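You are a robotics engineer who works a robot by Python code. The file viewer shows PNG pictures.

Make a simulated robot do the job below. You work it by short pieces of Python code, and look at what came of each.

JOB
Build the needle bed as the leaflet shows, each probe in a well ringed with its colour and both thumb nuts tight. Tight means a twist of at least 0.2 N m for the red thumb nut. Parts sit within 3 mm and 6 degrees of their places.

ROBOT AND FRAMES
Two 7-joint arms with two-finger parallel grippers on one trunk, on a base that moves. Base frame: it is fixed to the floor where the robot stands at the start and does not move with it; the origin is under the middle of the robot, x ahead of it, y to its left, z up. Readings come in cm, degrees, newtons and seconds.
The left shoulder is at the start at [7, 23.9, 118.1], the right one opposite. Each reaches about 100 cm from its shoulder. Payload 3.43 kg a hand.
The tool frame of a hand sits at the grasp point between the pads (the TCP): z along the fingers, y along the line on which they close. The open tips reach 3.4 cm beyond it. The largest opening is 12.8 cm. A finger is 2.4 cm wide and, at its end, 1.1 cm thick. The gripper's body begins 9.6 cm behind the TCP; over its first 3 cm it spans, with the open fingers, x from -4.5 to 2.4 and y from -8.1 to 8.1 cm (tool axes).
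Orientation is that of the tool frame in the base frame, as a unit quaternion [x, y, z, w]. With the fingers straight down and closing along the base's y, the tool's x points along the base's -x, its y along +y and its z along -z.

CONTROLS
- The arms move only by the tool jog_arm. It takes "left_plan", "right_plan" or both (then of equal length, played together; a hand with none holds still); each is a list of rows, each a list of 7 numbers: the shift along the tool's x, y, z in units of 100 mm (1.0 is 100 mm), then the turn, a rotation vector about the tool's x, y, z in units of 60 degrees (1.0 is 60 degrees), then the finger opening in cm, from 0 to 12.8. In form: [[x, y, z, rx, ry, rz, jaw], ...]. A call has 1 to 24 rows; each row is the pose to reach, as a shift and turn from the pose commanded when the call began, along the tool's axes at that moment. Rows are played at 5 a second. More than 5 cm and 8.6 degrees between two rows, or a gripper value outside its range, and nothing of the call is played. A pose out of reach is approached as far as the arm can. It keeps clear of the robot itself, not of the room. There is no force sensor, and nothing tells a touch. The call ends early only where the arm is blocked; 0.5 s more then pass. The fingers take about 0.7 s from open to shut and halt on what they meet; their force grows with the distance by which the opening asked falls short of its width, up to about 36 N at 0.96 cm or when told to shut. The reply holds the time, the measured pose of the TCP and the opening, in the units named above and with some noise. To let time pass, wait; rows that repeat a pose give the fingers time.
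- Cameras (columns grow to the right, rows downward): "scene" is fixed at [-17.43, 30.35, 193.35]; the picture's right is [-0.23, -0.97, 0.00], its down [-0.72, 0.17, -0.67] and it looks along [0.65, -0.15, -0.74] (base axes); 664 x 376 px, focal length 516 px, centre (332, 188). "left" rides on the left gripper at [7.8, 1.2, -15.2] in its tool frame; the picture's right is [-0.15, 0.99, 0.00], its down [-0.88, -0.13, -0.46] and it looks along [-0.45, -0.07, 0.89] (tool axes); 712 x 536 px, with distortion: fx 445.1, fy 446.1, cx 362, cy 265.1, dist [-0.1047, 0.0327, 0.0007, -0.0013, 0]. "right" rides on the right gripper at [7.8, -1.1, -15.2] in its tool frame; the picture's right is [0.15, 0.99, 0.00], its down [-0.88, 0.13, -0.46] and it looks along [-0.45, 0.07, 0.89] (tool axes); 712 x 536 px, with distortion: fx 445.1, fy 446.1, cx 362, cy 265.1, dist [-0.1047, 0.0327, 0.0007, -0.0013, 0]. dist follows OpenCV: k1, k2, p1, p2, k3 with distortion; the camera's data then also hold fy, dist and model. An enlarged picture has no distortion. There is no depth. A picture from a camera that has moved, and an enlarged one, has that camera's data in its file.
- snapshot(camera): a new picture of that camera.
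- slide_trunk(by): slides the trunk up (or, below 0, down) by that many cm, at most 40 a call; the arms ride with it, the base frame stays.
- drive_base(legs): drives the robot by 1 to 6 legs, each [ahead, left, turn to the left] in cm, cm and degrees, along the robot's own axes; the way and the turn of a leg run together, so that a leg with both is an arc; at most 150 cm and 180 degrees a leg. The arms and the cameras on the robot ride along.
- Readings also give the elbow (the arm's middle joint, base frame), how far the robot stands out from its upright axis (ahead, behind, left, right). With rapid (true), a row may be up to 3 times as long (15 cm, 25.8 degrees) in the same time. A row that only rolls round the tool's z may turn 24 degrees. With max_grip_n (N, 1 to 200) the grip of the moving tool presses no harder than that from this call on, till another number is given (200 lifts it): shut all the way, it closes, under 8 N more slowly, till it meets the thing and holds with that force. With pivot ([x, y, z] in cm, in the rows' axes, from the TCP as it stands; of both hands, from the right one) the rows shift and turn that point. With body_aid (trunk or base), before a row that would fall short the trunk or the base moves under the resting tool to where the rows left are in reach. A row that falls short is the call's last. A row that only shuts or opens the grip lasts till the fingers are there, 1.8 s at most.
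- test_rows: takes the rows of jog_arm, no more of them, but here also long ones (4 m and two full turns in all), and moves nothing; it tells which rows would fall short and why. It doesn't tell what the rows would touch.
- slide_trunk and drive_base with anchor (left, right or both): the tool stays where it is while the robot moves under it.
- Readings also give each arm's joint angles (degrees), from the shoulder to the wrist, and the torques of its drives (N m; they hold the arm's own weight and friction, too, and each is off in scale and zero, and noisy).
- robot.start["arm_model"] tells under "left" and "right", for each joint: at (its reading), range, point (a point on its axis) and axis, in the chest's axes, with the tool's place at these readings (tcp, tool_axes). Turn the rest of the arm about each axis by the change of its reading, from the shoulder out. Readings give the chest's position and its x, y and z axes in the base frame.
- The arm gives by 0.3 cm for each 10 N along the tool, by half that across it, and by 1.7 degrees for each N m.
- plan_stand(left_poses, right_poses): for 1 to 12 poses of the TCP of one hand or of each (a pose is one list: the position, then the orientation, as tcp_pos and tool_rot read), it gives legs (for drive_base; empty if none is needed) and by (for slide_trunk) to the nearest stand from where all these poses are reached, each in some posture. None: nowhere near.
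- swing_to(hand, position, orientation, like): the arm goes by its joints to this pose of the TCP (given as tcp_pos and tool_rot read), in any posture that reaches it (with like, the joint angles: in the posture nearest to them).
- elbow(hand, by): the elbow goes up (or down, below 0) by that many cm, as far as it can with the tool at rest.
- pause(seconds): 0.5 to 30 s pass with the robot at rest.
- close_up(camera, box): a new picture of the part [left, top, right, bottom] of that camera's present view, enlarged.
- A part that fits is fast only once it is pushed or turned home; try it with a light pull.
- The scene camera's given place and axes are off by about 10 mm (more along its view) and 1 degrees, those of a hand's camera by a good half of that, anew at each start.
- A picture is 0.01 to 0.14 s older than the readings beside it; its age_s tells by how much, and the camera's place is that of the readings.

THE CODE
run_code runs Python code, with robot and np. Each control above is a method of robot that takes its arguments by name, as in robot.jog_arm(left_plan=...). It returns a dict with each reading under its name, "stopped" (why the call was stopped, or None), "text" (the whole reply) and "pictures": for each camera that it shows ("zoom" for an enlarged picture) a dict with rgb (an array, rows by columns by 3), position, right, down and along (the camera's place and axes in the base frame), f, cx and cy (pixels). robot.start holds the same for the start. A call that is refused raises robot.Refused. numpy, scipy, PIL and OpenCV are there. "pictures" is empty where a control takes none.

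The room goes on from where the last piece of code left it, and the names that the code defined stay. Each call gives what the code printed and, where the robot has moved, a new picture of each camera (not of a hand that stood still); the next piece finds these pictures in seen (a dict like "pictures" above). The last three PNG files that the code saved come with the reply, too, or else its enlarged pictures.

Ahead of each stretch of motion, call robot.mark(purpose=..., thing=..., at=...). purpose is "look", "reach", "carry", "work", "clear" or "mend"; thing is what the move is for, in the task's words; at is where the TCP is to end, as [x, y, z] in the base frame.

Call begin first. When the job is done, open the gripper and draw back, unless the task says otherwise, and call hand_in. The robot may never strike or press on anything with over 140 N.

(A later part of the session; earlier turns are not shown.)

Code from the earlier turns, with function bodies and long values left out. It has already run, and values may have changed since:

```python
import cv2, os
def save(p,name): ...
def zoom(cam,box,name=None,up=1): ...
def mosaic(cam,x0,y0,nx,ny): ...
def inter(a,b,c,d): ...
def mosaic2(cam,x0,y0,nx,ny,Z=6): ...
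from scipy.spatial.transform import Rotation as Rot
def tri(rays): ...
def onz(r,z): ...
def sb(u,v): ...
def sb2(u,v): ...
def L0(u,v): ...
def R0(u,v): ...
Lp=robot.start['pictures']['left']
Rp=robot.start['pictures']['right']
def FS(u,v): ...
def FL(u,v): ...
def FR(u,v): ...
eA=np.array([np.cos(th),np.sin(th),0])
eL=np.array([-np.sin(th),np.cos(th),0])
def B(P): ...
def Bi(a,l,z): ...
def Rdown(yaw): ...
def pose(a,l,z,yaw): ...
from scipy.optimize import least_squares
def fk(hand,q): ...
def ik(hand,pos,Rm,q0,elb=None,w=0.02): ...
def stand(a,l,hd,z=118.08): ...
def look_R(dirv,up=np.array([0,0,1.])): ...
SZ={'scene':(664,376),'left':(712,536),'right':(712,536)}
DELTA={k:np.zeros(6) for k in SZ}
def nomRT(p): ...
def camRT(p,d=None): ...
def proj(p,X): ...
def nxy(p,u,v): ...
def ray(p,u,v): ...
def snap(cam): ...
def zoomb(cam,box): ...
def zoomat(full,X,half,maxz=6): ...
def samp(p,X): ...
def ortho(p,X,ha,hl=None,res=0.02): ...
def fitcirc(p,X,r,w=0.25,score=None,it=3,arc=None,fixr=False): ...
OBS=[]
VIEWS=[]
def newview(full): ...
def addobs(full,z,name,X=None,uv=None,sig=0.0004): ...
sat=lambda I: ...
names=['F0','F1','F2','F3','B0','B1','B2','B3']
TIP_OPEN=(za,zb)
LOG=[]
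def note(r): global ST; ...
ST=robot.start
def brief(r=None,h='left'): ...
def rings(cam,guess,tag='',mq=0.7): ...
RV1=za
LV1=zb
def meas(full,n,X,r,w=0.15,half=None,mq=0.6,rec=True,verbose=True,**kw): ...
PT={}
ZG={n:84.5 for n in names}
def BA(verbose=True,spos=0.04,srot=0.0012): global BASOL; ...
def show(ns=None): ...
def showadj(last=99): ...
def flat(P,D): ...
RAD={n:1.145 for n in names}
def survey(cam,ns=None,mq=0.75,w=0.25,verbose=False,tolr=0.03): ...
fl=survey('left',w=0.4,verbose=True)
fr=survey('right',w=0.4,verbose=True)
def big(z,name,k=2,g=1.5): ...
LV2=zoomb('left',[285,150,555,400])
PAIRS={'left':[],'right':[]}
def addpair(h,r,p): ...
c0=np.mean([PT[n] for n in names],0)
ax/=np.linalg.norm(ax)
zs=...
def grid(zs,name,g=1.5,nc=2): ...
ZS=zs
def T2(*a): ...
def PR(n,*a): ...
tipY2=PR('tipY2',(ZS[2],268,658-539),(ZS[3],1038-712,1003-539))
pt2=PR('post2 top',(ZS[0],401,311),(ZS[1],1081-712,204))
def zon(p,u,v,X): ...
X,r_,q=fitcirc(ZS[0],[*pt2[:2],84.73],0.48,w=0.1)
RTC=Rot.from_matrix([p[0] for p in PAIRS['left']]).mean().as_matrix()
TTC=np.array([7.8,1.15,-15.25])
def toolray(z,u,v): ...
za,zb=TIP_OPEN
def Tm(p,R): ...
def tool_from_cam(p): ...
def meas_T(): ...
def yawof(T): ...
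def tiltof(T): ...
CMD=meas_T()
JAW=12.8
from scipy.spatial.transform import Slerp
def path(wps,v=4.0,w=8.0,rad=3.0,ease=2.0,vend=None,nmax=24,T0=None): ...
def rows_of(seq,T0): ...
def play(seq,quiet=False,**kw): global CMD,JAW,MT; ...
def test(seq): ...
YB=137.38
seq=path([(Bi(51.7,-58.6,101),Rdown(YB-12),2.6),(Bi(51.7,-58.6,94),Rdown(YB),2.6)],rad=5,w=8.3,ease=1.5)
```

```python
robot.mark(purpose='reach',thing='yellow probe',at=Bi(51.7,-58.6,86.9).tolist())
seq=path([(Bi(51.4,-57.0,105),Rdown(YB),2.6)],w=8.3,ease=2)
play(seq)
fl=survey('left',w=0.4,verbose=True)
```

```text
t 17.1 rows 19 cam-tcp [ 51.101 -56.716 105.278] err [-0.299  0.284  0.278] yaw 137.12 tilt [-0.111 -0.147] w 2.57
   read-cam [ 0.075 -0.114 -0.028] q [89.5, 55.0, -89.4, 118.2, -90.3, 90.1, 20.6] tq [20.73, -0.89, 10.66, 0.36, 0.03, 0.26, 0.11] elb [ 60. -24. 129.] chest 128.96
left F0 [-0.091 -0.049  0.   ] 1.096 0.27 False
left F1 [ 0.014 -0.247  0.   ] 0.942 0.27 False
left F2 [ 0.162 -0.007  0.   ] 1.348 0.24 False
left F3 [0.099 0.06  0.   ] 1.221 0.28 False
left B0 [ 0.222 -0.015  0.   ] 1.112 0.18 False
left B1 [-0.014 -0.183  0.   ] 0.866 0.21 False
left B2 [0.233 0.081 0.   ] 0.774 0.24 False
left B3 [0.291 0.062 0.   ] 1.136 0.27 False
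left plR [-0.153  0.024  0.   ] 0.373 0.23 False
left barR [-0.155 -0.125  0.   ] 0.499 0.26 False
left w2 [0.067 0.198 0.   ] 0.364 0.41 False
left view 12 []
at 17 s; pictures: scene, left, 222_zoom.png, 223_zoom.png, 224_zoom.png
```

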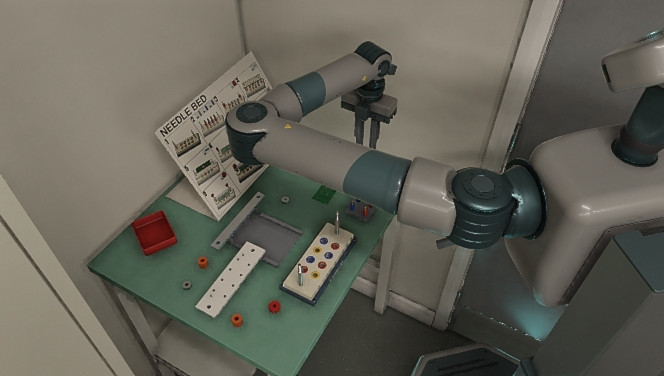

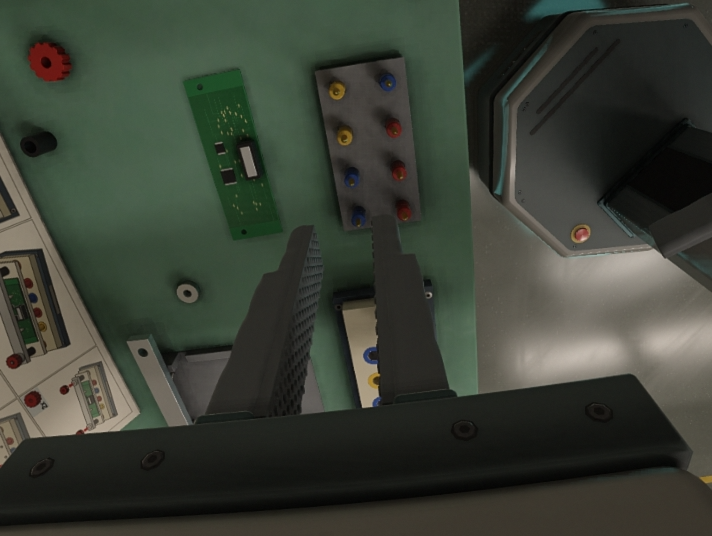

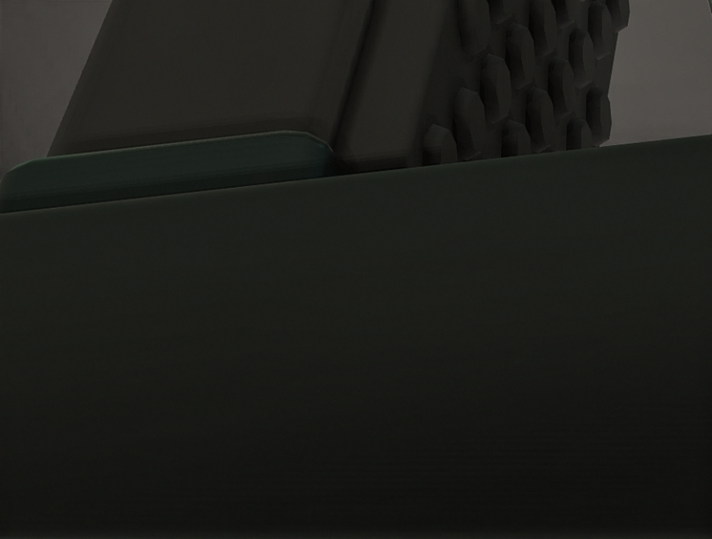

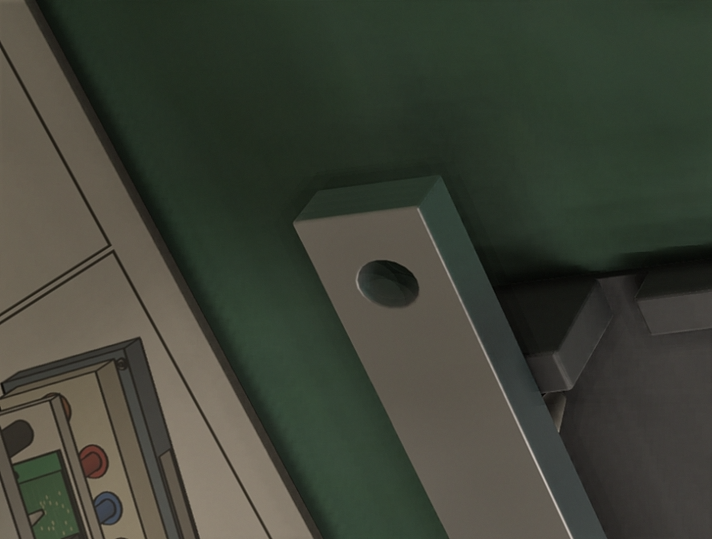

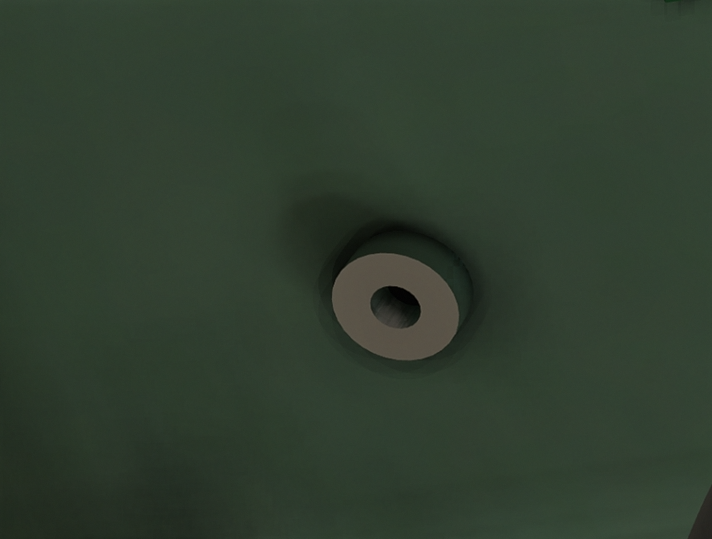

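```python
def findcirc(p,X,r,rng=1.0,res=0.02):
    h=rng+r+0.1; O=ortho(p,X,h,res=res).astype(np.float32); O=cv2.GaussianBlur(O,(0,0),1.2)
    gx=cv2.Sobel(O,cv2.CV_32F,1,0);gy=cv2.Sobel(O,cv2.CV_32F,0,1)
    n=O.shape[0]; m=int(rng/res); c=int(round(h/res)); acc=np.zeros((2*m+1,2*m+1))
    for a in np.radians(np.arange(0,360,7.5)):
        g=np.sqrt(np.linalg.norm(gx*np.cos(a)+gy*np.sin(a),axis=2))
        di,dj=int(round(r/res*np.sin(a))),int(round(r/res*np.cos(a)))
        acc+=g[c+di-m:c+di+m+1,c+dj-m:c+dj+m+1]
    i,j=np.unravel_index(acc.argmax(),acc.shape)
    return np.asarray(X)-(i-m)*res*eA-(j-m)*res*eL
def meas2(full,n,X,r,rng=1.0,z=None,mq=0.7,rec=True):
    z=z or zoomat(full,X,r+rng+0.3)
    X1=findcirc(z,X,r,rng); X2,r2,q=fitcirc(z,X1,r,w=0.1); ok=q>mq and abs(r2-r)<0.05
    print(full['cam'],full['vid'],n,B(X2),'d',B(X2-X)[:2],'r',round(r2,3),'q',round(q,2),ok)
    if ok and rec: addobs(full,z,n,X2,sig=0.0003)
    return X2,r2,q,z
F9=dict(VIEWS[9],vid=9); F10=dict(VIEWS[10],vid=10)
LV2['adj']=VIEWS[9]['adj']
fr=newview(snap('right')); fs=newview(snap('scene'))
for n in ('w2','barR'): meas2(fl,n,PT[n],RAD[n]); meas2(fr,n,PT[n],RAD[n])
new={'pcbR':(81.65,0.25,(757,652)),'nut2':(82.9,0.44,(929,886)),'bk2':(83.7,0.54,(1118,840)),'bk1':(83.7,0.54,(245,545))}
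for n,(zg,rr,uv) in new.items():
    X=onz(ray(LV2,uv[0]/2,uv[1]/2),zg); ZG[n]=zg; RAD[n]=rr
    X=meas2(F9,n,X,rr,rng=0.3,z=LV2,mq=0.5)[0]
    if n!='bk1': meas2(fl,n,X,rr)
    if n in('pcbR','bk2'): meas2(fr,n,X,rr,rng=0.4)
X=onz(ray(fl,244,232),81.65); ZG['pcbL']=81.65; RAD['pcbL']=0.25
meas2(fl,'pcbL',X,0.25,rng=0.4); meas2(fr,'pcbL',X,0.25,rng=1.0)
zt=zoomb('left',[286,180,405,269]); zp=zoomb('left',[290,55,440,235])
grid([zt,zp],'a.png',g=2.2); TIP_N=zt; ZP=zp
print({k:zt[k] for k in ('f','cx','cy')})
```

```text
left 12 w2 [ 70.182 -44.867  82.108] d [-0.31   0.874] r 0.441 q 1.0 True
right 13 w2 [ 71.192 -45.204  82.108] d [0.7   0.537] r 0.441 q 0.99 True
left 12 barR [ 75.765 -40.224  85.002] d [-0.275  0.503] r 0.551 q 0.97 True
right 13 barR [ 76.341 -40.44   85.002] d [0.301 0.288] r 0.53 q 0.71 True
left 9 pcbR [ 63.32  -64.328  81.65 ] d [0.016 0.028] r 0.27 q 0.77 True
left 12 pcbR [ 62.893 -63.916  81.65 ] d [-0.427  0.412] r 0.258 q 0.91 True
right 13 pcbR [ 63.674 -64.293  81.65 ] d [0.354 0.036] r 0.254 q 0.86 True
left 9 nut2 [ 74.991 -68.593  82.9  ] d [ 0.064 -0.043] r 0.439 q 0.82 True
left 12 nut2 [ 74.586 -68.171  82.9  ] d [-0.405  0.422] r 0.439 q 0.99 True
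left 9 bk2 [ 78.901 -62.489  83.7  ] d [ 0.028 -0.049] r 0.531 q 0.69 True
left 12 bk2 [ 78.528 -61.996  83.7  ] d [-0.373  0.493] r 0.541 q 0.99 True
right 13 bk2 [ 79.381 -62.717  83.7  ] d [ 0.481 -0.228] r 0.55 q 0.4 False
left 9 bk1 [ 44.75  -70.094  83.7  ] d [ 0.04  -0.017] r 0.536 q 0.81 True
left 12 pcbL [ 62.65  -50.421  81.65 ] d [ 0.022 -0.007] r 0.253 q 0.97 True
right 13 pcbL [ 63.375 -50.766  81.65 ] d [ 0.747 -0.352] r 0.251 q 0.9 True
{'f': 2646.7, 'cx': 454.5, 'cy': 511.9}
at 17 s; pictures: a.png
```

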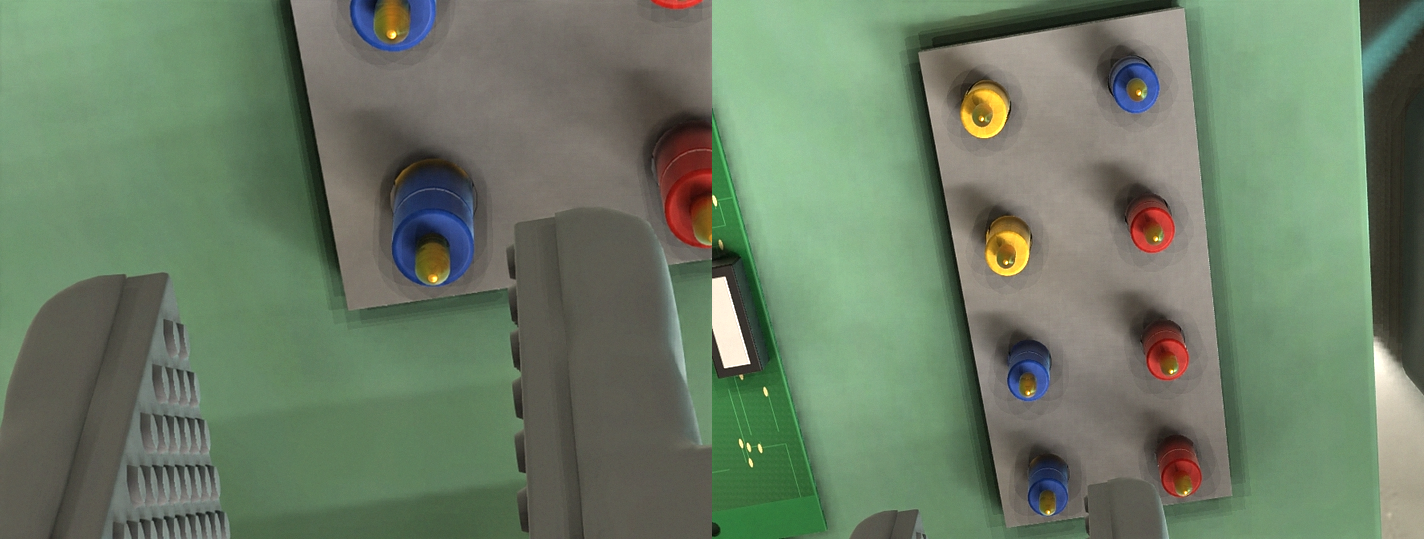

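```python
BA(); showadj(); show()
def fingers():
    for z,u,v,w in ((za,248,243,-12.8),(za,333,492,-12.8),(zb,243,168,12.8),(zb,247,430,12.8),(zt,168,272,-2.57),(zt,515,222,2.57)):
        X=onz(toolray(z,u,v),3.4); print(X,round(X[1]-w/2,3))
fingers()
print(np.array([t for R,t in PAIRS['left']]))
```

```text
scene [-0.54   0.005 -0.766] [ 0.522  0.345 -0.097] +- [0.368 0.382 0.261] [0.155 0.154 0.089]
left [ 0.779 -0.623 -1.032] [-0.235 -0.126  0.114] +- [0.075 0.072 0.116] [0.068 0.077 0.088]
right [-0.19  -0.735 -0.004] [ 0.022  0.074 -0.356] +- [0.07  0.096 0.106] [0.093 0.082 0.087]
cost 24.2 n 232 rms mrad 0.053762641292361905
  worst barR 13 right [0.243 0.143]
  worst barR 7 left [ 0.183 -0.039]
  worst B2 4 right [0.164 0.013]
1 left [0.002 0.006 0.001] [ 0.01  -0.008  0.016]
2 right [ 0.021  0.003 -0.002] [-0.005 -0.053 -0.016]
3 left [-0.004  0.011  0.004] [0.025 0.001 0.   ]
4 right [-0.023  0.006 -0.005] [0.005 0.063 0.057]
6 right [-0.006 -0.015  0.002] [-0.014 -0.006  0.035]
7 left [ 0.009 -0.006  0.001] [-0.025 -0.031 -0.015]
9 left [ 0.001 -0.007 -0.002] [-0.008  0.007 -0.057]
10 right [-0.005 -0.006  0.001] [-0.003  0.033 -0.03 ]
12 left [ 0.006 -0.009 -0.003] [-0.016 -0.022  0.054]
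13 right [0.    0.017 0.   ] [ 0.011  0.008 -0.016]
B0 [ 52.133 -26.33   84.951] +- [0.044 0.042 0.084]
B1 [ 52.139 -29.733  84.951] +- [0.043 0.04  0.084]
B2 [ 52.145 -33.137  84.95 ] +- [0.043 0.039 0.084]
B3 [ 52.144 -36.535  84.951] +- [0.043 0.038 0.084]
F0 [ 48.736 -26.339  84.951] +- [0.044 0.041 0.084]
F1 [ 48.739 -29.738  84.95 ] +- [0.043 0.039 0.084]
F2 [ 48.742 -33.139  84.95 ] +- [0.043 0.038 0.084]
F3 [ 48.747 -36.541  84.95 ] +- [0.042 0.038 0.084]
barL [ 75.694 -22.186  85.369] +- [0.062 0.07  0.091]
barR [ 75.707 -40.541  85.42 ] +- [0.063 0.064 0.085]
bk1 [ 44.558 -70.158  83.7  ] +- [1.563 0.641 3.   ]
bk2 [ 78.218 -62.228  84.475] +- [0.097 0.071 0.118]
nut1 [ 53.39  -14.831  83.422] +- [0.096 0.057 0.219]
nut2 [ 74.427 -68.33   83.561] +- [0.107 0.068 0.134]
or1 [ 76.435 -16.404  83.994] +- [0.064 0.081 0.095]
or2 [59.006 -7.426 83.97 ] +- [0.058 0.067 0.091]
pB2 [ 68.944 -18.006  83.423] +- [0.055 0.064 0.089]
pB3 [ 68.954 -21.402  83.596] +- [0.054 0.061 0.088]
pF0 [ 66.605 -11.091  82.4  ] +- [2.844 3.95  3.   ]
pF1 [ 65.54  -14.62   83.241] +- [0.055 0.064 0.089]
pF2 [ 65.547 -18.014  83.418] +- [0.053 0.06  0.088]
pF3 [ 65.558 -21.408  83.589] +- [0.051 0.056 0.087]
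pcbL [ 62.628 -50.763  82.222] +- [0.056 0.048 0.089]
pcbR [ 62.889 -64.132  82.23 ] +- [0.076 0.05  0.099]
plL [67.214 -7.125 82.861] +- [0.066 0.078 0.098]
plR [ 67.266 -25.499  83.804] +- [0.051 0.056 0.088]
w1 [77.903 -9.061 81.8  ] +- [3.432 4.884 3.   ]
w2 [ 69.997 -45.335  82.85 ] +- [0.058 0.056 0.086]
[ 1.229 -6.395  3.4  ] 0.005
[-1.136 -6.386  3.4  ] 0.014
[1.252 6.485 3.4  ] 0.085
[-1.054  6.462  3.4  ] 0.062
[ 1.232 -1.328  3.4  ] -0.043
[1.244 1.42  3.4  ] 0.135
[[  7.771   1.15  -15.349]
 [  7.771   1.079 -15.341]
 [  8.001   1.039 -15.33 ]
 [  8.021   1.039 -15.33 ]
 [  7.768   1.134 -15.425]
 [  7.697   1.25  -15.271]]
at 17 s; pictures: none, as the robot has not moved
```

```python
GP=np.array([0.0,0.03,0.0]); TIPZ=3.55
for z in ZS: z.pop('adj',None)
ZS[0]['adj']=ZS[3]['adj']=VIEWS[9]['adj']; ZS[1]['adj']=ZS[2]['adj']=VIEWS[10]['adj']
tipY2=PR('tipY2',(ZS[2],268,658-539),(ZS[3],1038-712,1003-539),(ZP,1006-712,262))
tipR2=PR('tipR2',(ZS[2],197,799-539),(ZS[3],895-712,915-539),(ZP,1156-712,237))
pt2=PR('post2 top',(ZS[0],401,311),(ZS[1],1081-712,204))
print('shoulder',zon(ZS[1],1023-712,373,pt2),'Y2 body top',zon(ZS[2],228,708-539,tipY2),'Y2 rack',zon(ZS[2],160,773-539,tipY2))
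def farfit(z,X,r,span=95,w=0.15,fixr=True,score=None):
    R,t=camRT(z); d=np.asarray(X)-t; a=np.degrees(np.arctan2(d@eL,d@eA))
    return fitcirc(z,X,r,w=w,arc=(a-span,a+span),fixr=fixr,score=score)
ZTOP=85.15
PROBE={}
for n,(u,v) in {'b3':(986,112),'b2':(1007,250),'b1':(1029,378),'b0':(1048,494),'f3':(1136,88),'f2':(1152,229),'f1':(1167,357),'f0':(1181,475)}.items():
    X=onz(ray(ZP,u-712,v),ZTOP); z=zoomat(fl,X,1.2)
    X2,r_,q=farfit(z,X,0.6); X3,r3,q3=farfit(z,X2,0.6,fixr=False,w=0.08)
    PROBE[n]=X2; print(n,B(X2),round(q,2),B(X3),round(r3,3))
big(zoomat(fl,PROBE['b0'],1.0,maxz=9),'a.png',k=1,g=2.2)
big(zoomat(fr,PROBE['b0'],2.0,maxz=7),'b.png',k=1,g=2.0)
```

```text
tipY2 [ 51.419 -58.57   86.316] [0.055 0.029 0.047]
tipR2 [ 47.435 -58.598  86.318] [0.041 0.015 0.029]
post2 top [ 50.451 -40.622  93.584] [0.018 0.018]
shoulder 90.71553441634222 Y2 body top 85.14245359190659 Y2 rack 83.35082667872825
b3 [ 51.465 -62.131  85.15 ] 1.0 [ 51.465 -62.13   85.15 ] 0.599
b2 [ 51.461 -58.532  85.15 ] 1.0 [ 51.463 -58.526  85.15 ] 0.595
b1 [ 51.459 -54.926  85.15 ] 1.0 [ 51.46  -54.925  85.15 ] 0.599
b0 [ 51.457 -51.33   85.15 ] 0.86 [ 51.457 -51.332  85.15 ] 0.602
f3 [ 47.462 -62.138  85.15 ] 1.0 [ 47.46  -62.135  85.15 ] 0.598
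f2 [ 47.463 -58.534  85.15 ] 1.0 [ 47.461 -58.529  85.15 ] 0.596
f1 [ 47.46  -54.925  85.15 ] 1.0 [ 47.459 -54.921  85.15 ] 0.597
f0 [ 47.458 -51.33   85.15 ] 0.86 [ 47.458 -51.33   85.15 ] 0.6
at 17 s; pictures: a.png, b.png
```

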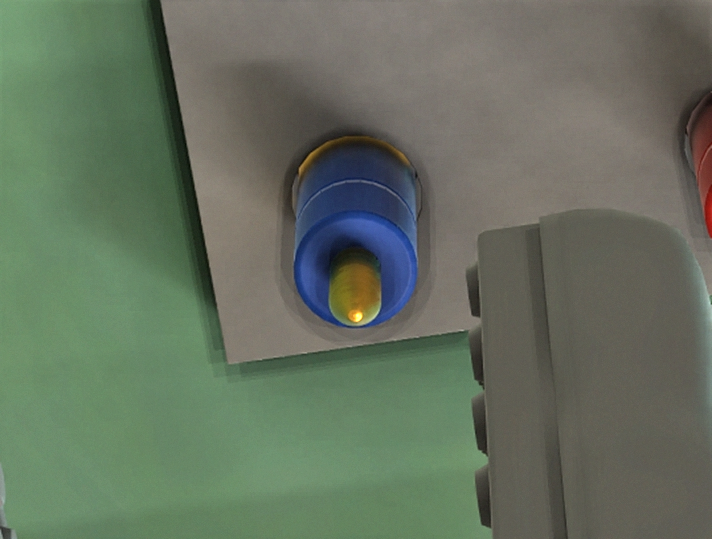

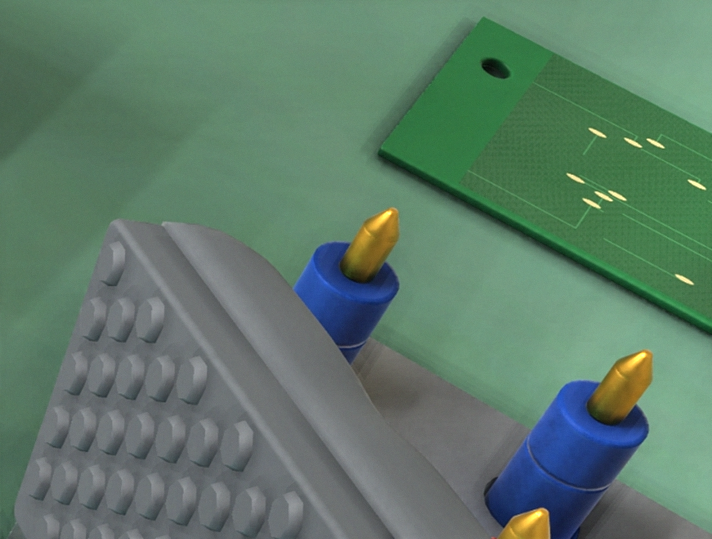

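```python
ERRP=MT[:3,3]-CMD[:3,3]; ERRR=Rot.from_matrix(MT[:3,:3]@CMD[:3,:3].T)
def upd(rot=True):
    global ERRP,ERRR
    ERRP=MT[:3,3]-CMD[:3,3]
    if rot: ERRR=Rot.from_matrix(MT[:3,:3]@CMD[:3,:3].T)
HIST=[]
def go(wps,quiet=False,dry=False,grip=None,**kw):
    w2=[(np.array(p,float)-ERRP,None if R is None else ERRR.inv()*R,j) for p,R,j in wps]
    seq=path(w2,**kw)
    if dry: print(len(seq),'rows',test(seq)); return seq
    r=play(seq,quiet=True,**({'max_grip_n':grip} if grip else {}))
    HIST.append((CMD.copy(),MT.copy()))
    if not quiet: rep(r,len(seq),wps[-1][0])
    return r
def rep(r,n=0,tgt=None):
    print('t',r['t'],'rows',n,'at',B(MT[:3,3]),'miss',None if tgt is None else B(MT[:3,3]-np.array(tgt)),'yaw',round(yawof(MT),2),'tilt',tiltof(MT).round(2),'w',r['left_gripper_width'],'err',B(MT[:3,3]-CMD[:3,3]).round(2))
    print('   q',r['left_joint angles'],'tq',r['left_joint torques'],'elb',B(np.array(r['left_elbow'])).round(0),'chest',r['chest position'][2])
def jaw(j,shift=None,n=1,**kw):
    T=CMD.copy()
    if shift is not None: T[:3,3]+=shift
    r=play([(T,j)]*n,quiet=True,**kw); rep(r,n); return r
def tcp_for(X,R,tipz):   # TCP that centres the fingers on X with the tips at height tipz
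    p=np.array([X[0],X[1],tipz])-R.apply(GP+[0,0,TIPZ]); return p
def intool(X,T=None):
    T=MT if T is None else T; return T[:3,:3].T@(np.asarray(X)-T[:3,3])
RB=Rdown(YB)
g=tcp_for(PROBE['b2'],RB,84.05)
go([(g+[0,0,7],RB,2.6),(g,RB,2.6)],v=[4,2.5],rad=3)
fl=snap('left'); z=zoomat(fl,PROBE['b2'],2.0)
X,r_,q=farfit(z,PROBE['b2'],0.6,w=0.2); print(B(X),q,'in tool',intool(X))
big(z,'a.png',k=1,g=2)
```

```text
t 19.3 rows 8 at [ 51.646 -58.862  87.313] miss [ 0.155 -0.33  -0.287] yaw 137.78 tilt [0.   0.02] w 2.57 err [-0.14 -0.05 -0.01]
   q [73.0, 49.6, -95.6, 108.1, -106.8, 76.2, 19.1] tq [20.22, 3.31, 9.99, 1.67, -0.2, -0.01, 0.19] elb [ 59. -27. 120.] chest 129.2
[ 51.415 -58.749  85.15 ] 0.875 in tool [-0.114  0.23   2.163]
at 19 s; pictures: scene, left, a.png
```

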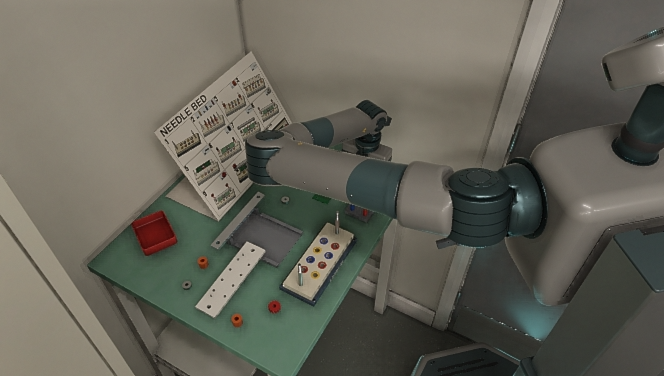

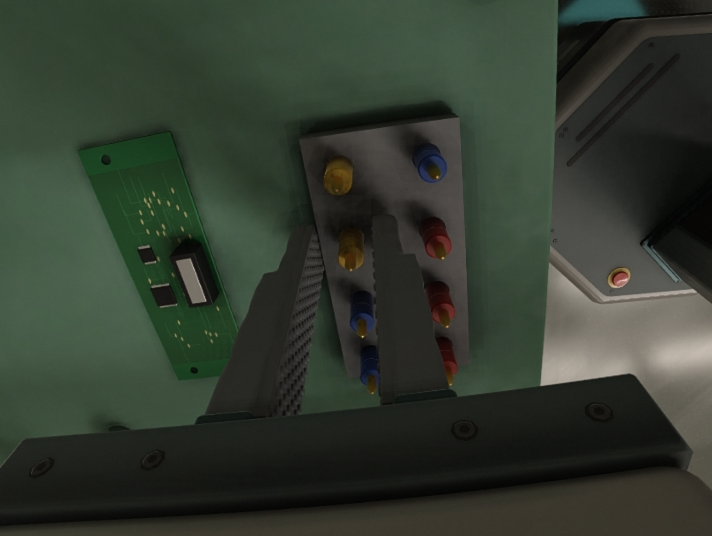

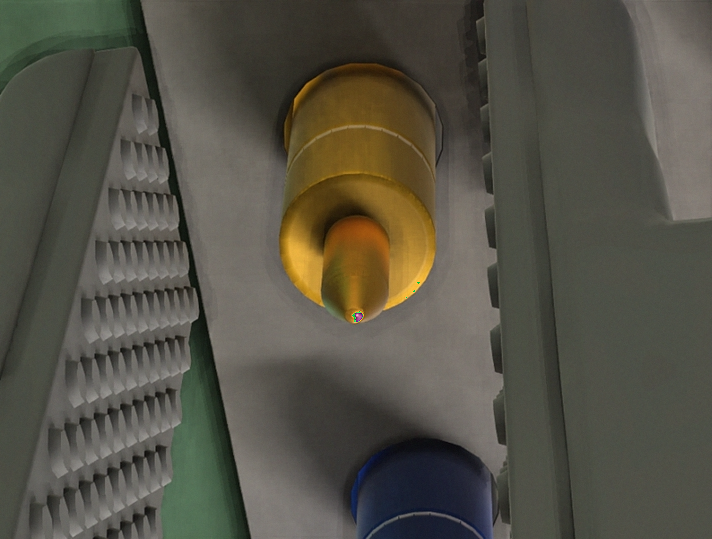

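```python
def big(z,name,k=2,g=1.5): save(cv2.resize(np.clip(z['rgb']*float(g),0,255).astype(np.uint8),None,fx=k,fy=k,interpolation=cv2.INTER_CUBIC),name)
F12=dict(VIEWS[12],vid=12)
KIND={}
for n,X in PROBE.items():
    z=dict(VIEWS[12]); addobs(F12,z,n,X,sig=0.0003) if False else None
    R,t=camRT(VIEWS[12]); Y=(X-t)@R; OBS.append(dict(v=12,name=n,xy=Y[:2]/Y[2],sig=0.0003))
    PT[n]=X.copy(); ZG[n]=85.15; RAD[n]=0.6; KIND[n]='far'
for n in PROBE:
    if n=='b3': continue
    X2,r_,q=farfit(ZS[3],PT[n],0.6)
    print('v9',n,B(X2-PT[n]),q)
    if q>0.75: addobs(F9,ZS[3],n,X2,sig=0.0003)
def hidden(full,X,r):
    """is X (radius r) behind the left gripper's fingers or body?"""
    if full['cam']!='left': return False
    T=tool_from_cam(full); Y=intool(X,T); o=TTC+RTC@DELTA['left'][:3]; w=ST['left_gripper_width']/2
    for s in np.linspace(0.15,0.97,40):
        Q=o+s*(Y-o); rr=r*s*0.6
        if Q[2]<3.6 and abs(Q[0])<1.2+rr and w-rr<abs(Q[1])<w+(1.1 if Q[2]>1 else 1.7)+rr: return True
        if Q[2]<-9.4 and Q[0]<2.4+rr: return True
    return False
def survey(cam,ns,mq=0.72,rng=0.45,verbose=False):
    full=newview(snap(cam)); W,H=SZ[cam]; got=[]
    for n in ns:
        X=PT[n]; R,t=camRT(full); Y=(X-t)@R
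        if Y[2]<5 or np.hypot(Y[0],Y[1])/Y[2]>1.15: continue
        u,v=proj(full,X)
        if not(14<u<W-14 and 14<v<H-14) or hidden(full,X,RAD[n]): continue
        z=zoomat(full,X,RAD[n]+rng+0.25)
        if KIND.get(n)=='far':
            X2,r,q=farfit(z,X,RAD[n],w=0.3); X2,r,q=farfit(z,X2,RAD[n],w=0.1)
        else:
            X1=findcirc(z,X,RAD[n],rng); X2,r,q=fitcirc(z,X1,RAD[n],w=0.1)
        ok=q>mq and abs(r-RAD[n])<0.02+0.025*RAD[n]
        if verbose: print(cam,n,B(X2-X),round(r,3),round(q,2),ok)
        if ok: addobs(full,z,n,X2,sig=0.0003); got.append(n)
    full['got']=got
    return full
SPOS,SROT=0.1,0.003
def localize(full,verbose=True):
    ob=[o for o in OBS if o['v']==full['vid']]; V=VIEWS[full['vid']]
    P=np.array([PT[o['name']] for o in ob]).reshape(-1,3); xy=np.array([o['xy'] for o in ob]).reshape(-1,2)
    def f(a):
        V['adj']=a; R,t=camRT(V); Y=(P-t)@R; e=(Y[:,:2]/Y[:,2:]-xy)/0.0004
        e=np.sign(e)*np.sqrt(2*4*np.log1p(e**2/8)*1.0)
        return np.r_[e.ravel(),a/np.array([SPOS]*3+[SROT]*3)]
    def f0(a):
        V['adj']=a; R,t=camRT(V); Y=(P-t)@R
        return np.r_[((Y[:,:2]/Y[:,2:]-xy)/0.0004).ravel(),a/np.array([SPOS]*3+[SROT]*3)]
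    s=least_squares(f0,np.zeros(6),loss='soft_l1',x_scale=[.1]*3+[.003]*3); s=least_squares(f,s.x,x_scale=[.1]*3+[.003]*3)
    V['adj']=s.x; full['adj']=s.x
    if verbose: print(' loc',full['cam'],full['vid'],full.get('got'),'adj',B(s.x[:3]).round(2),np.degrees(s.x[3:]).round(2),'maxres',np.round(np.abs(f0(s.x)[:-6]).max()*0.4,2) if len(ob) else None,'mrad')
    return full
def true_T(full):
    R,t=camRT(full,np.zeros(6)); Rt=R@RTC.T; return Tm(t-Rt@TTC,Rt)
fl=survey('left',list(PROBE)+['pcbL','pcbR'],verbose=True); localize(fl)
def flat2(P,D):
    z=np.array([P[n][2] for n in PROBE]); return (z-z.mean())/0.01
EXTRA=[flat,flat2]
BA(spos=SPOS,srot=SROT); showadj(); fingers(); show(list(PROBE)+['F0','B3','pcbL'])
fl['adj']=VIEWS[fl['vid']]['adj']; T=true_T(fl); print(B(T[:3,3]),yawof(T),tiltof(T),intool(PT['b2'],T))
```

```text
v9 b2 [ 0.006 -0.086  0.   ] 0.75
v9 b1 [ 0.004 -0.091  0.   ] 0.78125
v9 b0 [ 0.003 -0.094  0.   ] 0.796875
v9 f3 [ 0.021 -0.089  0.   ] 0.78125
v9 f2 [ 0.01 -0.09  0.  ] 0.875
v9 f1 [ 0.006 -0.098  0.   ] 0.75
v9 f0 [ 0.004 -0.103  0.   ] 0.921875
left b3 [-0.042 -0.198  0.   ] 0.6 1.0 True
left b2 [-0.046 -0.217  0.   ] 0.6 0.88 True
left b1 [-0.094 -0.024  0.   ] 0.6 0.5 False
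left f3 [-0.012 -0.198  0.   ] 0.6 1.0 True
left f2 [-0.023 -0.218  0.   ] 0.6 0.88 True
left f1 [-0.028 -0.248  0.   ] 0.6 0.7 False
left pcbL [-0.145 -0.262  0.   ] 0.25 0.86 True
left pcbR [-0.13  -0.168  0.   ] 0.239 0.93 True
 loc left 15 ['b3', 'b2', 'f3', 'f2', 'pcbL', 'pcbR'] adj [-0.02  0.15  0.12] [ 0.11 -0.08 -0.08] maxres 0.23 mrad
scene [-0.448 -0.096 -0.853] [ 0.477  0.312 -0.15 ] +- [0.419 0.418 0.362] [0.17  0.18  0.125]
left [ 0.716 -0.641 -1.068] [-0.223 -0.096  0.041] +- [0.092 0.099 0.18 ] [0.101 0.11  0.151]
right [-0.166 -0.665 -0.042] [ 0.036  0.021 -0.4  ] +- [0.106 0.134 0.169] [0.126 0.129 0.148]
cost 19.4 n 262 rms mrad 0.04016418803174834
  worst pcbR 9 left [-0.196 -0.032]
  worst B2 4 right [0.154 0.03 ]
  worst b3 12 left [ 0.041 -0.141]
1 left [ 0.     0.005 -0.001] [ 0.009 -0.008  0.024]
2 right [ 0.012 -0.001 -0.021] [-0.041 -0.037  0.029]
3 left [-0.016  0.022  0.019] [ 0.031 -0.012 -0.023]
4 right [-0.032  0.002 -0.014] [-0.022  0.071  0.12 ]
6 right [-0.021 -0.022  0.004] [-0.004  0.002  0.053]
7 left [ 0.027  0.    -0.013] [-0.014 -0.028 -0.042]
9 left [-0.005  0.009 -0.011] [-0.012 -0.062 -0.075]
10 right [0.004 0.007 0.023] [-0.019  0.043 -0.046]
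12 left [ 0.055 -0.061 -0.036] [-0.062 -0.062  0.135]
13 right [ 0.003 -0.006 -0.017] [ 0.     0.053 -0.089]
15 left [-0.027  0.039  0.05 ] [ 0.019 -0.02  -0.027]
[ 1.255 -6.454  3.4  ] -0.054
[-1.113 -6.441  3.4  ] -0.041
[1.296 6.441 3.4  ] 0.041
[-1.012  6.42   3.4  ] 0.02
[ 1.265 -1.381  3.4  ] -0.096
[1.281 1.371 3.4  ] 0.086
b3 [ 51.51  -62.282  85.075] +- [0.095 0.078 0.166]
b2 [ 51.499 -58.674  85.076] +- [0.086 0.074 0.166]
b1 [ 51.486 -55.064  85.076] +- [0.08  0.07  0.166]
b0 [ 51.474 -51.464  85.076] +- [0.074 0.068 0.166]
f3 [ 47.504 -62.295  85.076] +- [0.092 0.081 0.166]
f2 [ 47.492 -58.684  85.077] +- [0.084 0.076 0.166]
f1 [ 47.481 -55.073  85.076] +- [0.079 0.073 0.166]
f0 [ 47.469 -51.476  85.077] +- [0.073 0.068 0.166]
F0 [ 48.701 -26.352  84.923] +- [0.07  0.071 0.153]
B3 [ 52.125 -36.551  84.923] +- [0.07  0.064 0.153]
pcbL [ 62.685 -50.835  82.073] +- [0.087 0.079 0.16 ]
[ 51.667 -58.816  87.363] 137.7512522731088 [0.03 0.02] [-0.143  0.168  2.287]
at 19 s; pictures: 262_zoom.png, 263_zoom.png, 264_zoom.png
```

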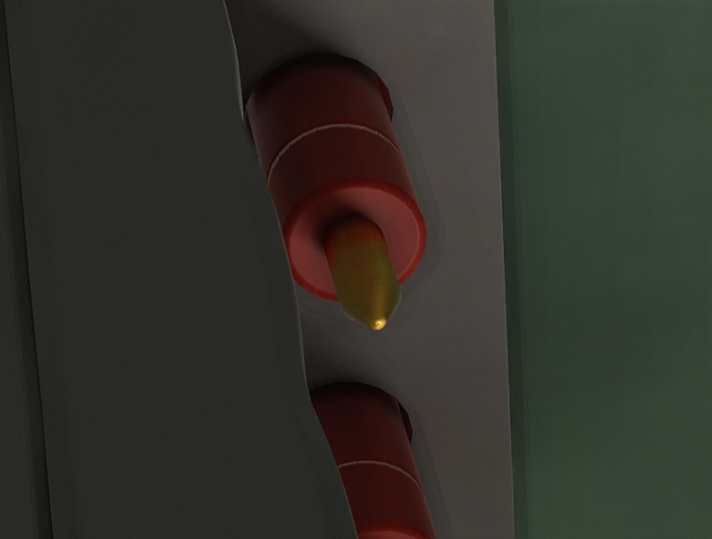

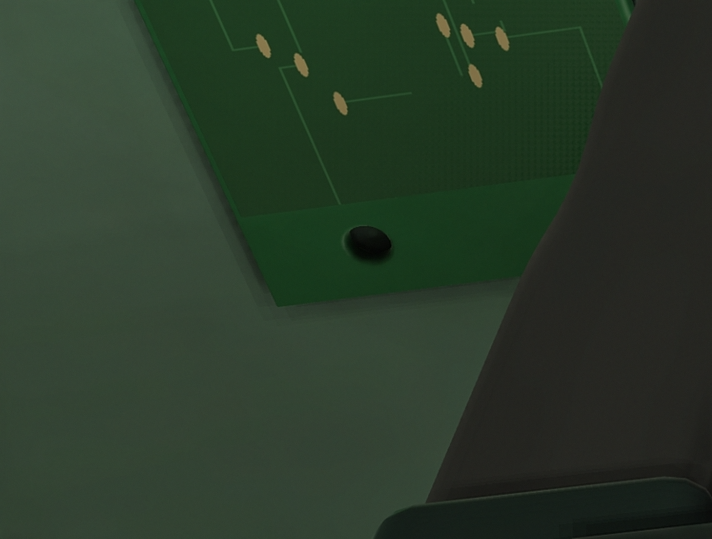

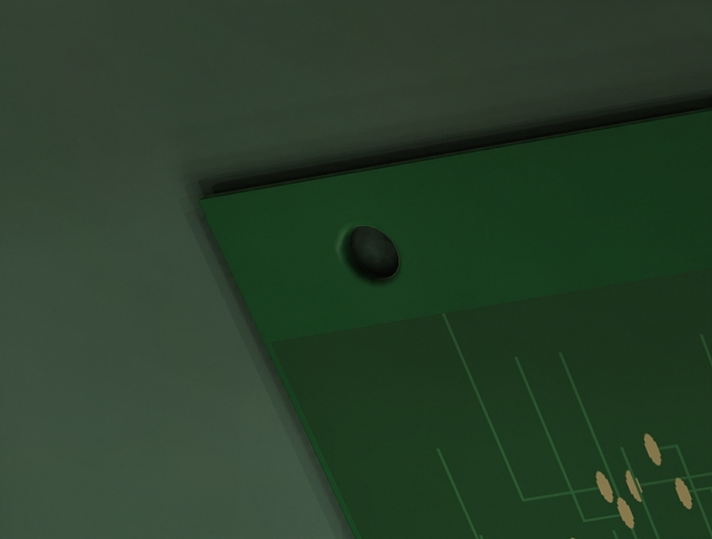

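```python
FING=[(nxy(za,248,243),1,-1,12.8),(nxy(za,333,492),-1,-1,12.8),(nxy(zb,243,168),1,1,12.8),(nxy(zt,168,272),1,-1,2.58),(nxy(zt,515,222),1,1,2.58)]
def handcal(D=None):
    d=DELTA['left'] if D is None else D
    R=RTC@Rot.from_rotvec(d[3:]).as_matrix(); t=TTC+RTC@d[:3]; A=[];b=[]
    for xy,sx,sy,w in FING:
        dd=R@np.array([*xy,1]); dd=dd/dd[2]
        A.append([1,0,-dd[0],0]); b.append(t[0]-dd[0]*t[2]-sx*1.19)
        A.append([0,1,-dd[1],sy]); b.append(t[1]-dd[1]*t[2]-sy*w/2)
    x=np.linalg.lstsq(np.array(A),np.array(b),rcond=None)[0]; return x
def hprior(P,D):
    x=handcal(D['left']); return [x[0]/0.06,x[1]/0.06,(x[2]-3.45)/0.1]
EXTRA=[flat,flat2,hprior]
def sethand():
    global GP,TIPZ
    x=handcal(); GP=np.array([x[0],x[1],0]); TIPZ=x[2]; print('hand',x)
BA(spos=SPOS,srot=SROT,verbose=False); sethand(); print(DELTA['left']); show(['b2','F0','pcbL'])
fl['adj']=VIEWS[fl['vid']]['adj']; T=true_T(fl); Y=intool(PT['b2'],T)-GP; print(Y,'overlap',TIPZ-Y[2])
sh=T[:3,:3]@np.array([Y[0],Y[1],-(TIPZ-Y[2]-1.1)]); print(B(sh))
T1=CMD.copy(); T1[:3,3]+=sh
r=play([(T1,2.0),(T1,0.6)],quiet=True); rep(r)
fl=survey('left',['b3','f3','f2','pcbL','pcbR','b2'],verbose=True); OBS[:]=[o for o in OBS if not(o['v']==fl['vid'] and o['name']=='b2')]
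localize(fl); T=true_T(fl); print(B(T[:3,3]),intool(PT['b2'],T)-GP)
z=zoomat(fl,PT['b2'],1.8); big(z,'a.png',k=1,g=2); INH0=z
```

```text
hand [ 0.013 -0.006  3.475  0.091]
[ 0.731 -0.602 -1.111 -0.004 -0.002  0.001]
b2 [ 51.486 -58.667  85.136] +- [0.077 0.066 0.122]
F0 [ 48.7   -26.351  84.969] +- [0.063 0.068 0.12 ]
pcbL [ 62.672 -50.832  82.126] +- [0.081 0.077 0.123]
[-0.168  0.186  2.224] overlap 1.2517153728722508
[-0.187  0.167  0.152]
t 20.0 rows 0 at [ 51.541 -58.715  87.39 ] miss None yaw 137.73 tilt [ 0.06 -0.16] w 1.1 err [-0.06 -0.07 -0.08]
   q [73.0, 49.8, -95.6, 108.6, -106.9, 76.2, 19.4] tq [20.58, 3.3, 9.39, 2.22, -0.06, 0.34, 0.14] elb [ 58. -27. 120.] chest 129.2
left b3 [ 0.058 -0.033  0.   ] 0.6 1.0 True
left f3 [ 0.065 -0.033  0.   ] 0.6 1.0 True
left f2 [ 0.068 -0.048  0.   ] 0.6 0.88 True
left pcbL [ 0.053 -0.057  0.   ] 0.25 0.89 True
left pcbR [ 0.055 -0.032  0.   ] 0.242 0.93 True
 loc left 16 ['b3', 'f3', 'f2', 'pcbL', 'pcbR'] adj [-0.03  0.01  0.04] [-0.03  0.1   0.02] maxres 0.16 mrad
[ 51.482 -58.694  87.432] [-0.043 -0.     2.296]
at 20 s; pictures: scene, left, a.png
```

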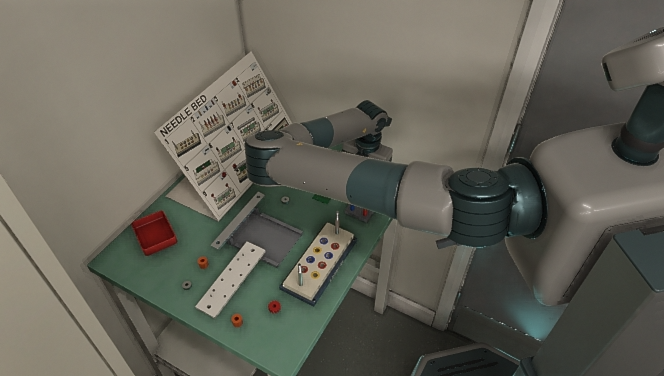

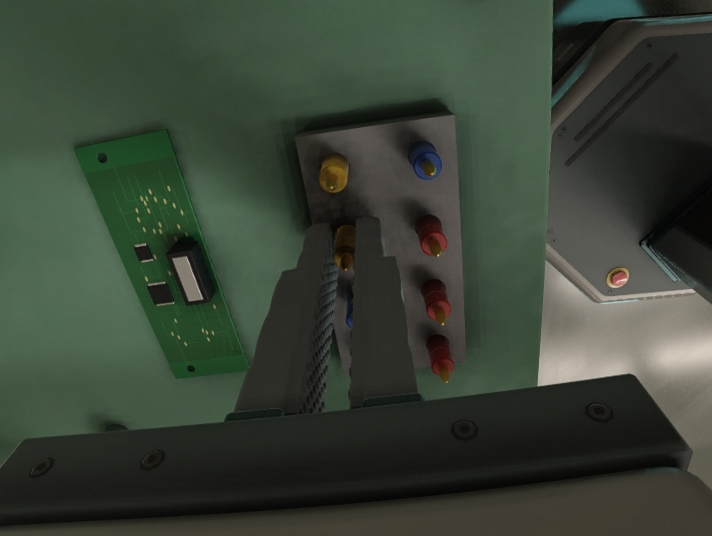

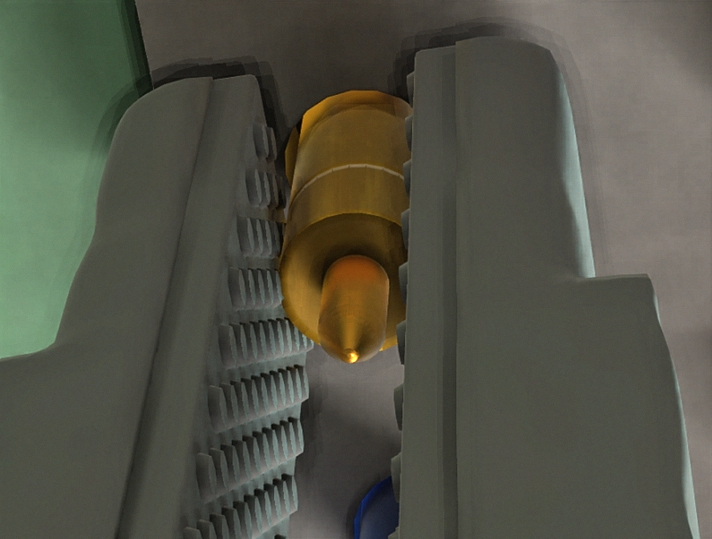

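```python
TT=true_T(fl)
def upd_true(T,rot=True):
    global ERRP,ERRR
    ERRP=T[:3,3]-CMD[:3,3]
    if rot: ERRR=Rot.from_matrix(T[:3,:3]@CMD[:3,:3].T)
upd_true(TT)
def over(X,z): return np.array([X[0],X[1],z])
def carry_wps(p0,p1,zhi=100.0):
    a0,l0,_=B(p0); a1,l1,_=B(p1)
    w=[(over(p0,p0[2]+6.5),RB,None)]
    if l1>-31: w+=[(Bi(a0*.4+a1*.6,-46.5,zhi),RB,None),(Bi(a1,-35,zhi),RB,None),(over(p1,p1[2]+4.5),RB,None)]
    else: w+=[(Bi(a0*.4+a1*.6,-46.5,zhi),RB,None),(over(p1,zhi+.5),RB,None)]
    return w+[(p1,RB,None)]
h=over(PT['F0'],91.4)
robot.mark(purpose='carry',thing='yellow probe to its yellow-ringed well',at=over(PT['F0'],88.9).tolist())
w=carry_wps(TT[:3,3],h)
seq=go(w,dry=True,v=[2.2,4,4,3.5,2.5],ease=2.5); print(np.array([B(T[:3,3]+ERRP) for T,j in seq]))
go(w,v=[2.2,4,4,3.5,2.5],ease=2.5)
fl=survey('left',names+['plR','pF3','pB3','barL','barR','w2'],verbose=True); localize(fl); TT=true_T(fl); print(B(TT[:3,3]),yawof(TT),tiltof(TT))
z=zoomat(fl,TT[:3,3]-[0,0,4.5],2.2); INH1=z
fr=survey('right',names); localize(fr); z2=zoomat(fr,TT[:3,3]-[0,0,4.5],2.5)
grid([z,z2],'a.png',g=1.8)
```

```text
16 rows every row is in reach
[[ 51.482 -58.694  87.865]
 [ 51.482 -58.694  89.164]
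 [ 51.48  -58.682  91.329]
 [ 51.4   -58.099  93.393]
 [ 50.998 -55.158  95.691]
 [ 50.519 -51.66   97.432]
 [ 50.042 -48.141  99.13 ]
 [ 49.606 -44.337  99.974]
 [ 49.225 -40.419 100.   ]
 [ 48.862 -36.502  99.919]
 [ 48.705 -33.002  99.029]
 [ 48.7   -29.88   97.573]
 [ 48.7   -27.045  95.68 ]
 [ 48.7   -26.351  93.369]
 [ 48.7   -26.351  91.892]
 [ 48.7   -26.351  91.4  ]]
t 23.9 rows 16 at [ 48.628 -26.215  91.374] miss [-0.073  0.136 -0.026] yaw 137.26 tilt [0.19 0.07] w 1.1 err [-0.19  0.09 -0.07]
   q [68.2, 97.4, -99.9, 138.3, -113.2, 67.7, 2.9] tq [2.94, 7.27, 7.81, 1.98, -0.19, 0.17, 0.11] elb [ 47.   4. 130.] chest 128.78
left F1 [ 0.036 -0.039  0.   ] 1.144 1.0 True
left F2 [ 0.046 -0.033  0.   ] 1.143 1.0 True
left B0 [ 0.03  -0.038  0.   ] 1.146 0.98 True
left B1 [ 0.037 -0.033  0.   ] 1.144 1.0 True
left B2 [ 0.038 -0.029  0.   ] 1.145 1.0 True
left B3 [ 0.048 -0.028  0.   ] 1.144 0.83 True
left plR [-0.003 -0.038  0.   ] 0.53 1.0 True
left pF3 [-0.003 -0.051  0.   ] 0.352 1.0 True
left pB3 [-0.014 -0.049  0.   ] 0.352 1.0 True
 loc left 17 ['F1', 'F2', 'B0', 'B1', 'B2', 'B3', 'plR', 'pF3', 'pB3'] adj [-0.06 -0.    0.02] [ 0.09  0.04 -0.04] maxres 0.18 mrad
[ 48.583 -26.194  91.403] 137.21280531804814 [0.234 0.166]
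 loc right 18 ['F0', 'F1', 'F2', 'F3', 'B0', 'B1', 'B2', 'B3'] adj [-0.02 -0.04  0.03] [-0.    0.02 -0.01] maxres 0.12 mrad
at 24 s; pictures: scene, left, a.png
```

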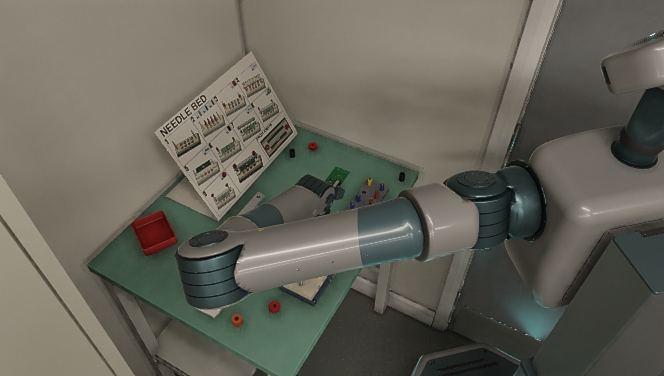

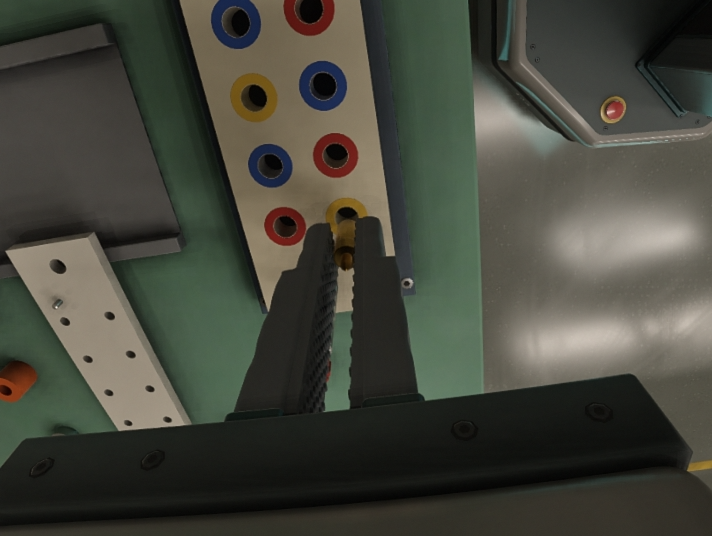

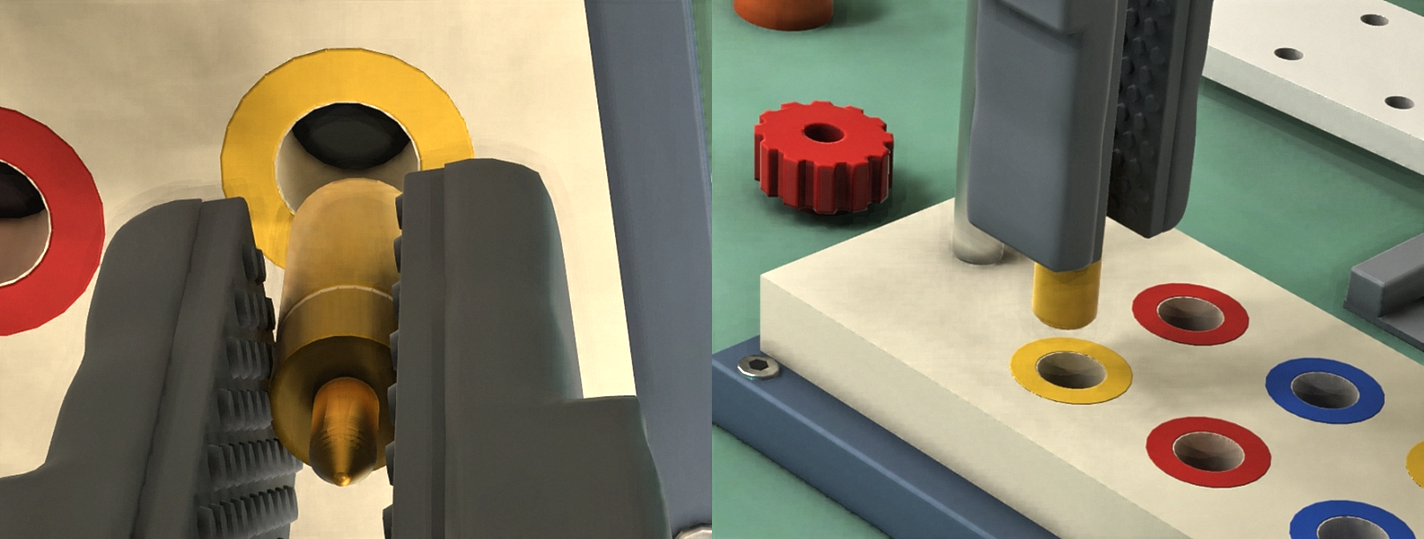

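```python
def nearfit(z,X,r,span=60,w=0.15,fixr=True,score=None):
    R,t=camRT(z); d=t-np.asarray(X); a=np.degrees(np.arctan2(d@eL,d@eA))
    return fitcirc(z,X,r,w=w,arc=(a-span,a+span),fixr=fixr,score=score)
def rayto(z,X):
    R,t=camRT(z); d=np.asarray(X)-t; return t,d/np.linalg.norm(d)
Xb=TT[:3,3]+TT[:3,:3]@[-0.03,0,5.3]
for it in range(2):
    Xl,_,ql=nearfit(z if it or True else z,Xb,0.6,w=0.3 if it==0 else 0.1,span=60)
    Xr,_,qr=nearfit(z2,Xb,0.6,w=0.4 if it==0 else 0.15,span=80)
    Xb,e=tri([rayto(z,Xl),rayto(z2,Xr)]); print(B(Xl),ql,B(Xr),qr,B(Xb),e)
print('bottom in tool',intool(Xb,TT)-GP,'to well',B(PT['F0']-Xb))
X,r_,q=fitcirc(z,PT['F0'],0.64,w=0.1,arc=(-170,-10)); print('well',B(X-PT['F0']),r_,q)
def draw(z,circs,g=1.8):
    im=np.clip(z['rgb']*float(g),0,255).astype(np.uint8).copy()
    an=np.linspace(0,2*np.pi,37)
    for X,r,col in circs:
        uv=proj(z,np.asarray(X)+r*np.c_[np.cos(an),np.sin(an),0*an])-0.5
        for u,v in uv: cv2.circle(im,(int(round(u*16)),int(round(v*16))),16,col,-1,cv2.LINE_AA,4)
    return im
top=TT[:3,3]+TT[:3,:3]@(GP+[-0.043,0,2.296])
cs=[(Xb,0.6,(0,255,0)),(PT['F0'],0.64,(255,0,255)),(top,0.6,(0,255,255)),(PT['F0']-[0,0,1.5],0.64,(255,0,0))]
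grid([draw(z,cs),draw(z2,cs)],'a.png',g=1)
```

```text
[ 48.641 -26.148  86.103] 0.8 [ 48.541 -26.119  86.103] 0.7222222222222222 [ 48.631 -26.087  86.039] [0.036 0.036]
[ 48.645 -26.124  86.039] 0.9024390243902439 [ 48.625 -26.046  86.039] 0.7222222222222222 [ 48.628 -26.089  86.039] [0.037 0.037]
bottom in tool [-0.102 -0.017  5.364] to well [ 0.072 -0.261 -1.071]
well [ 0.035 -0.033  0.   ] 0.6422525769344809 1.0
at 24 s; pictures: a.png
```

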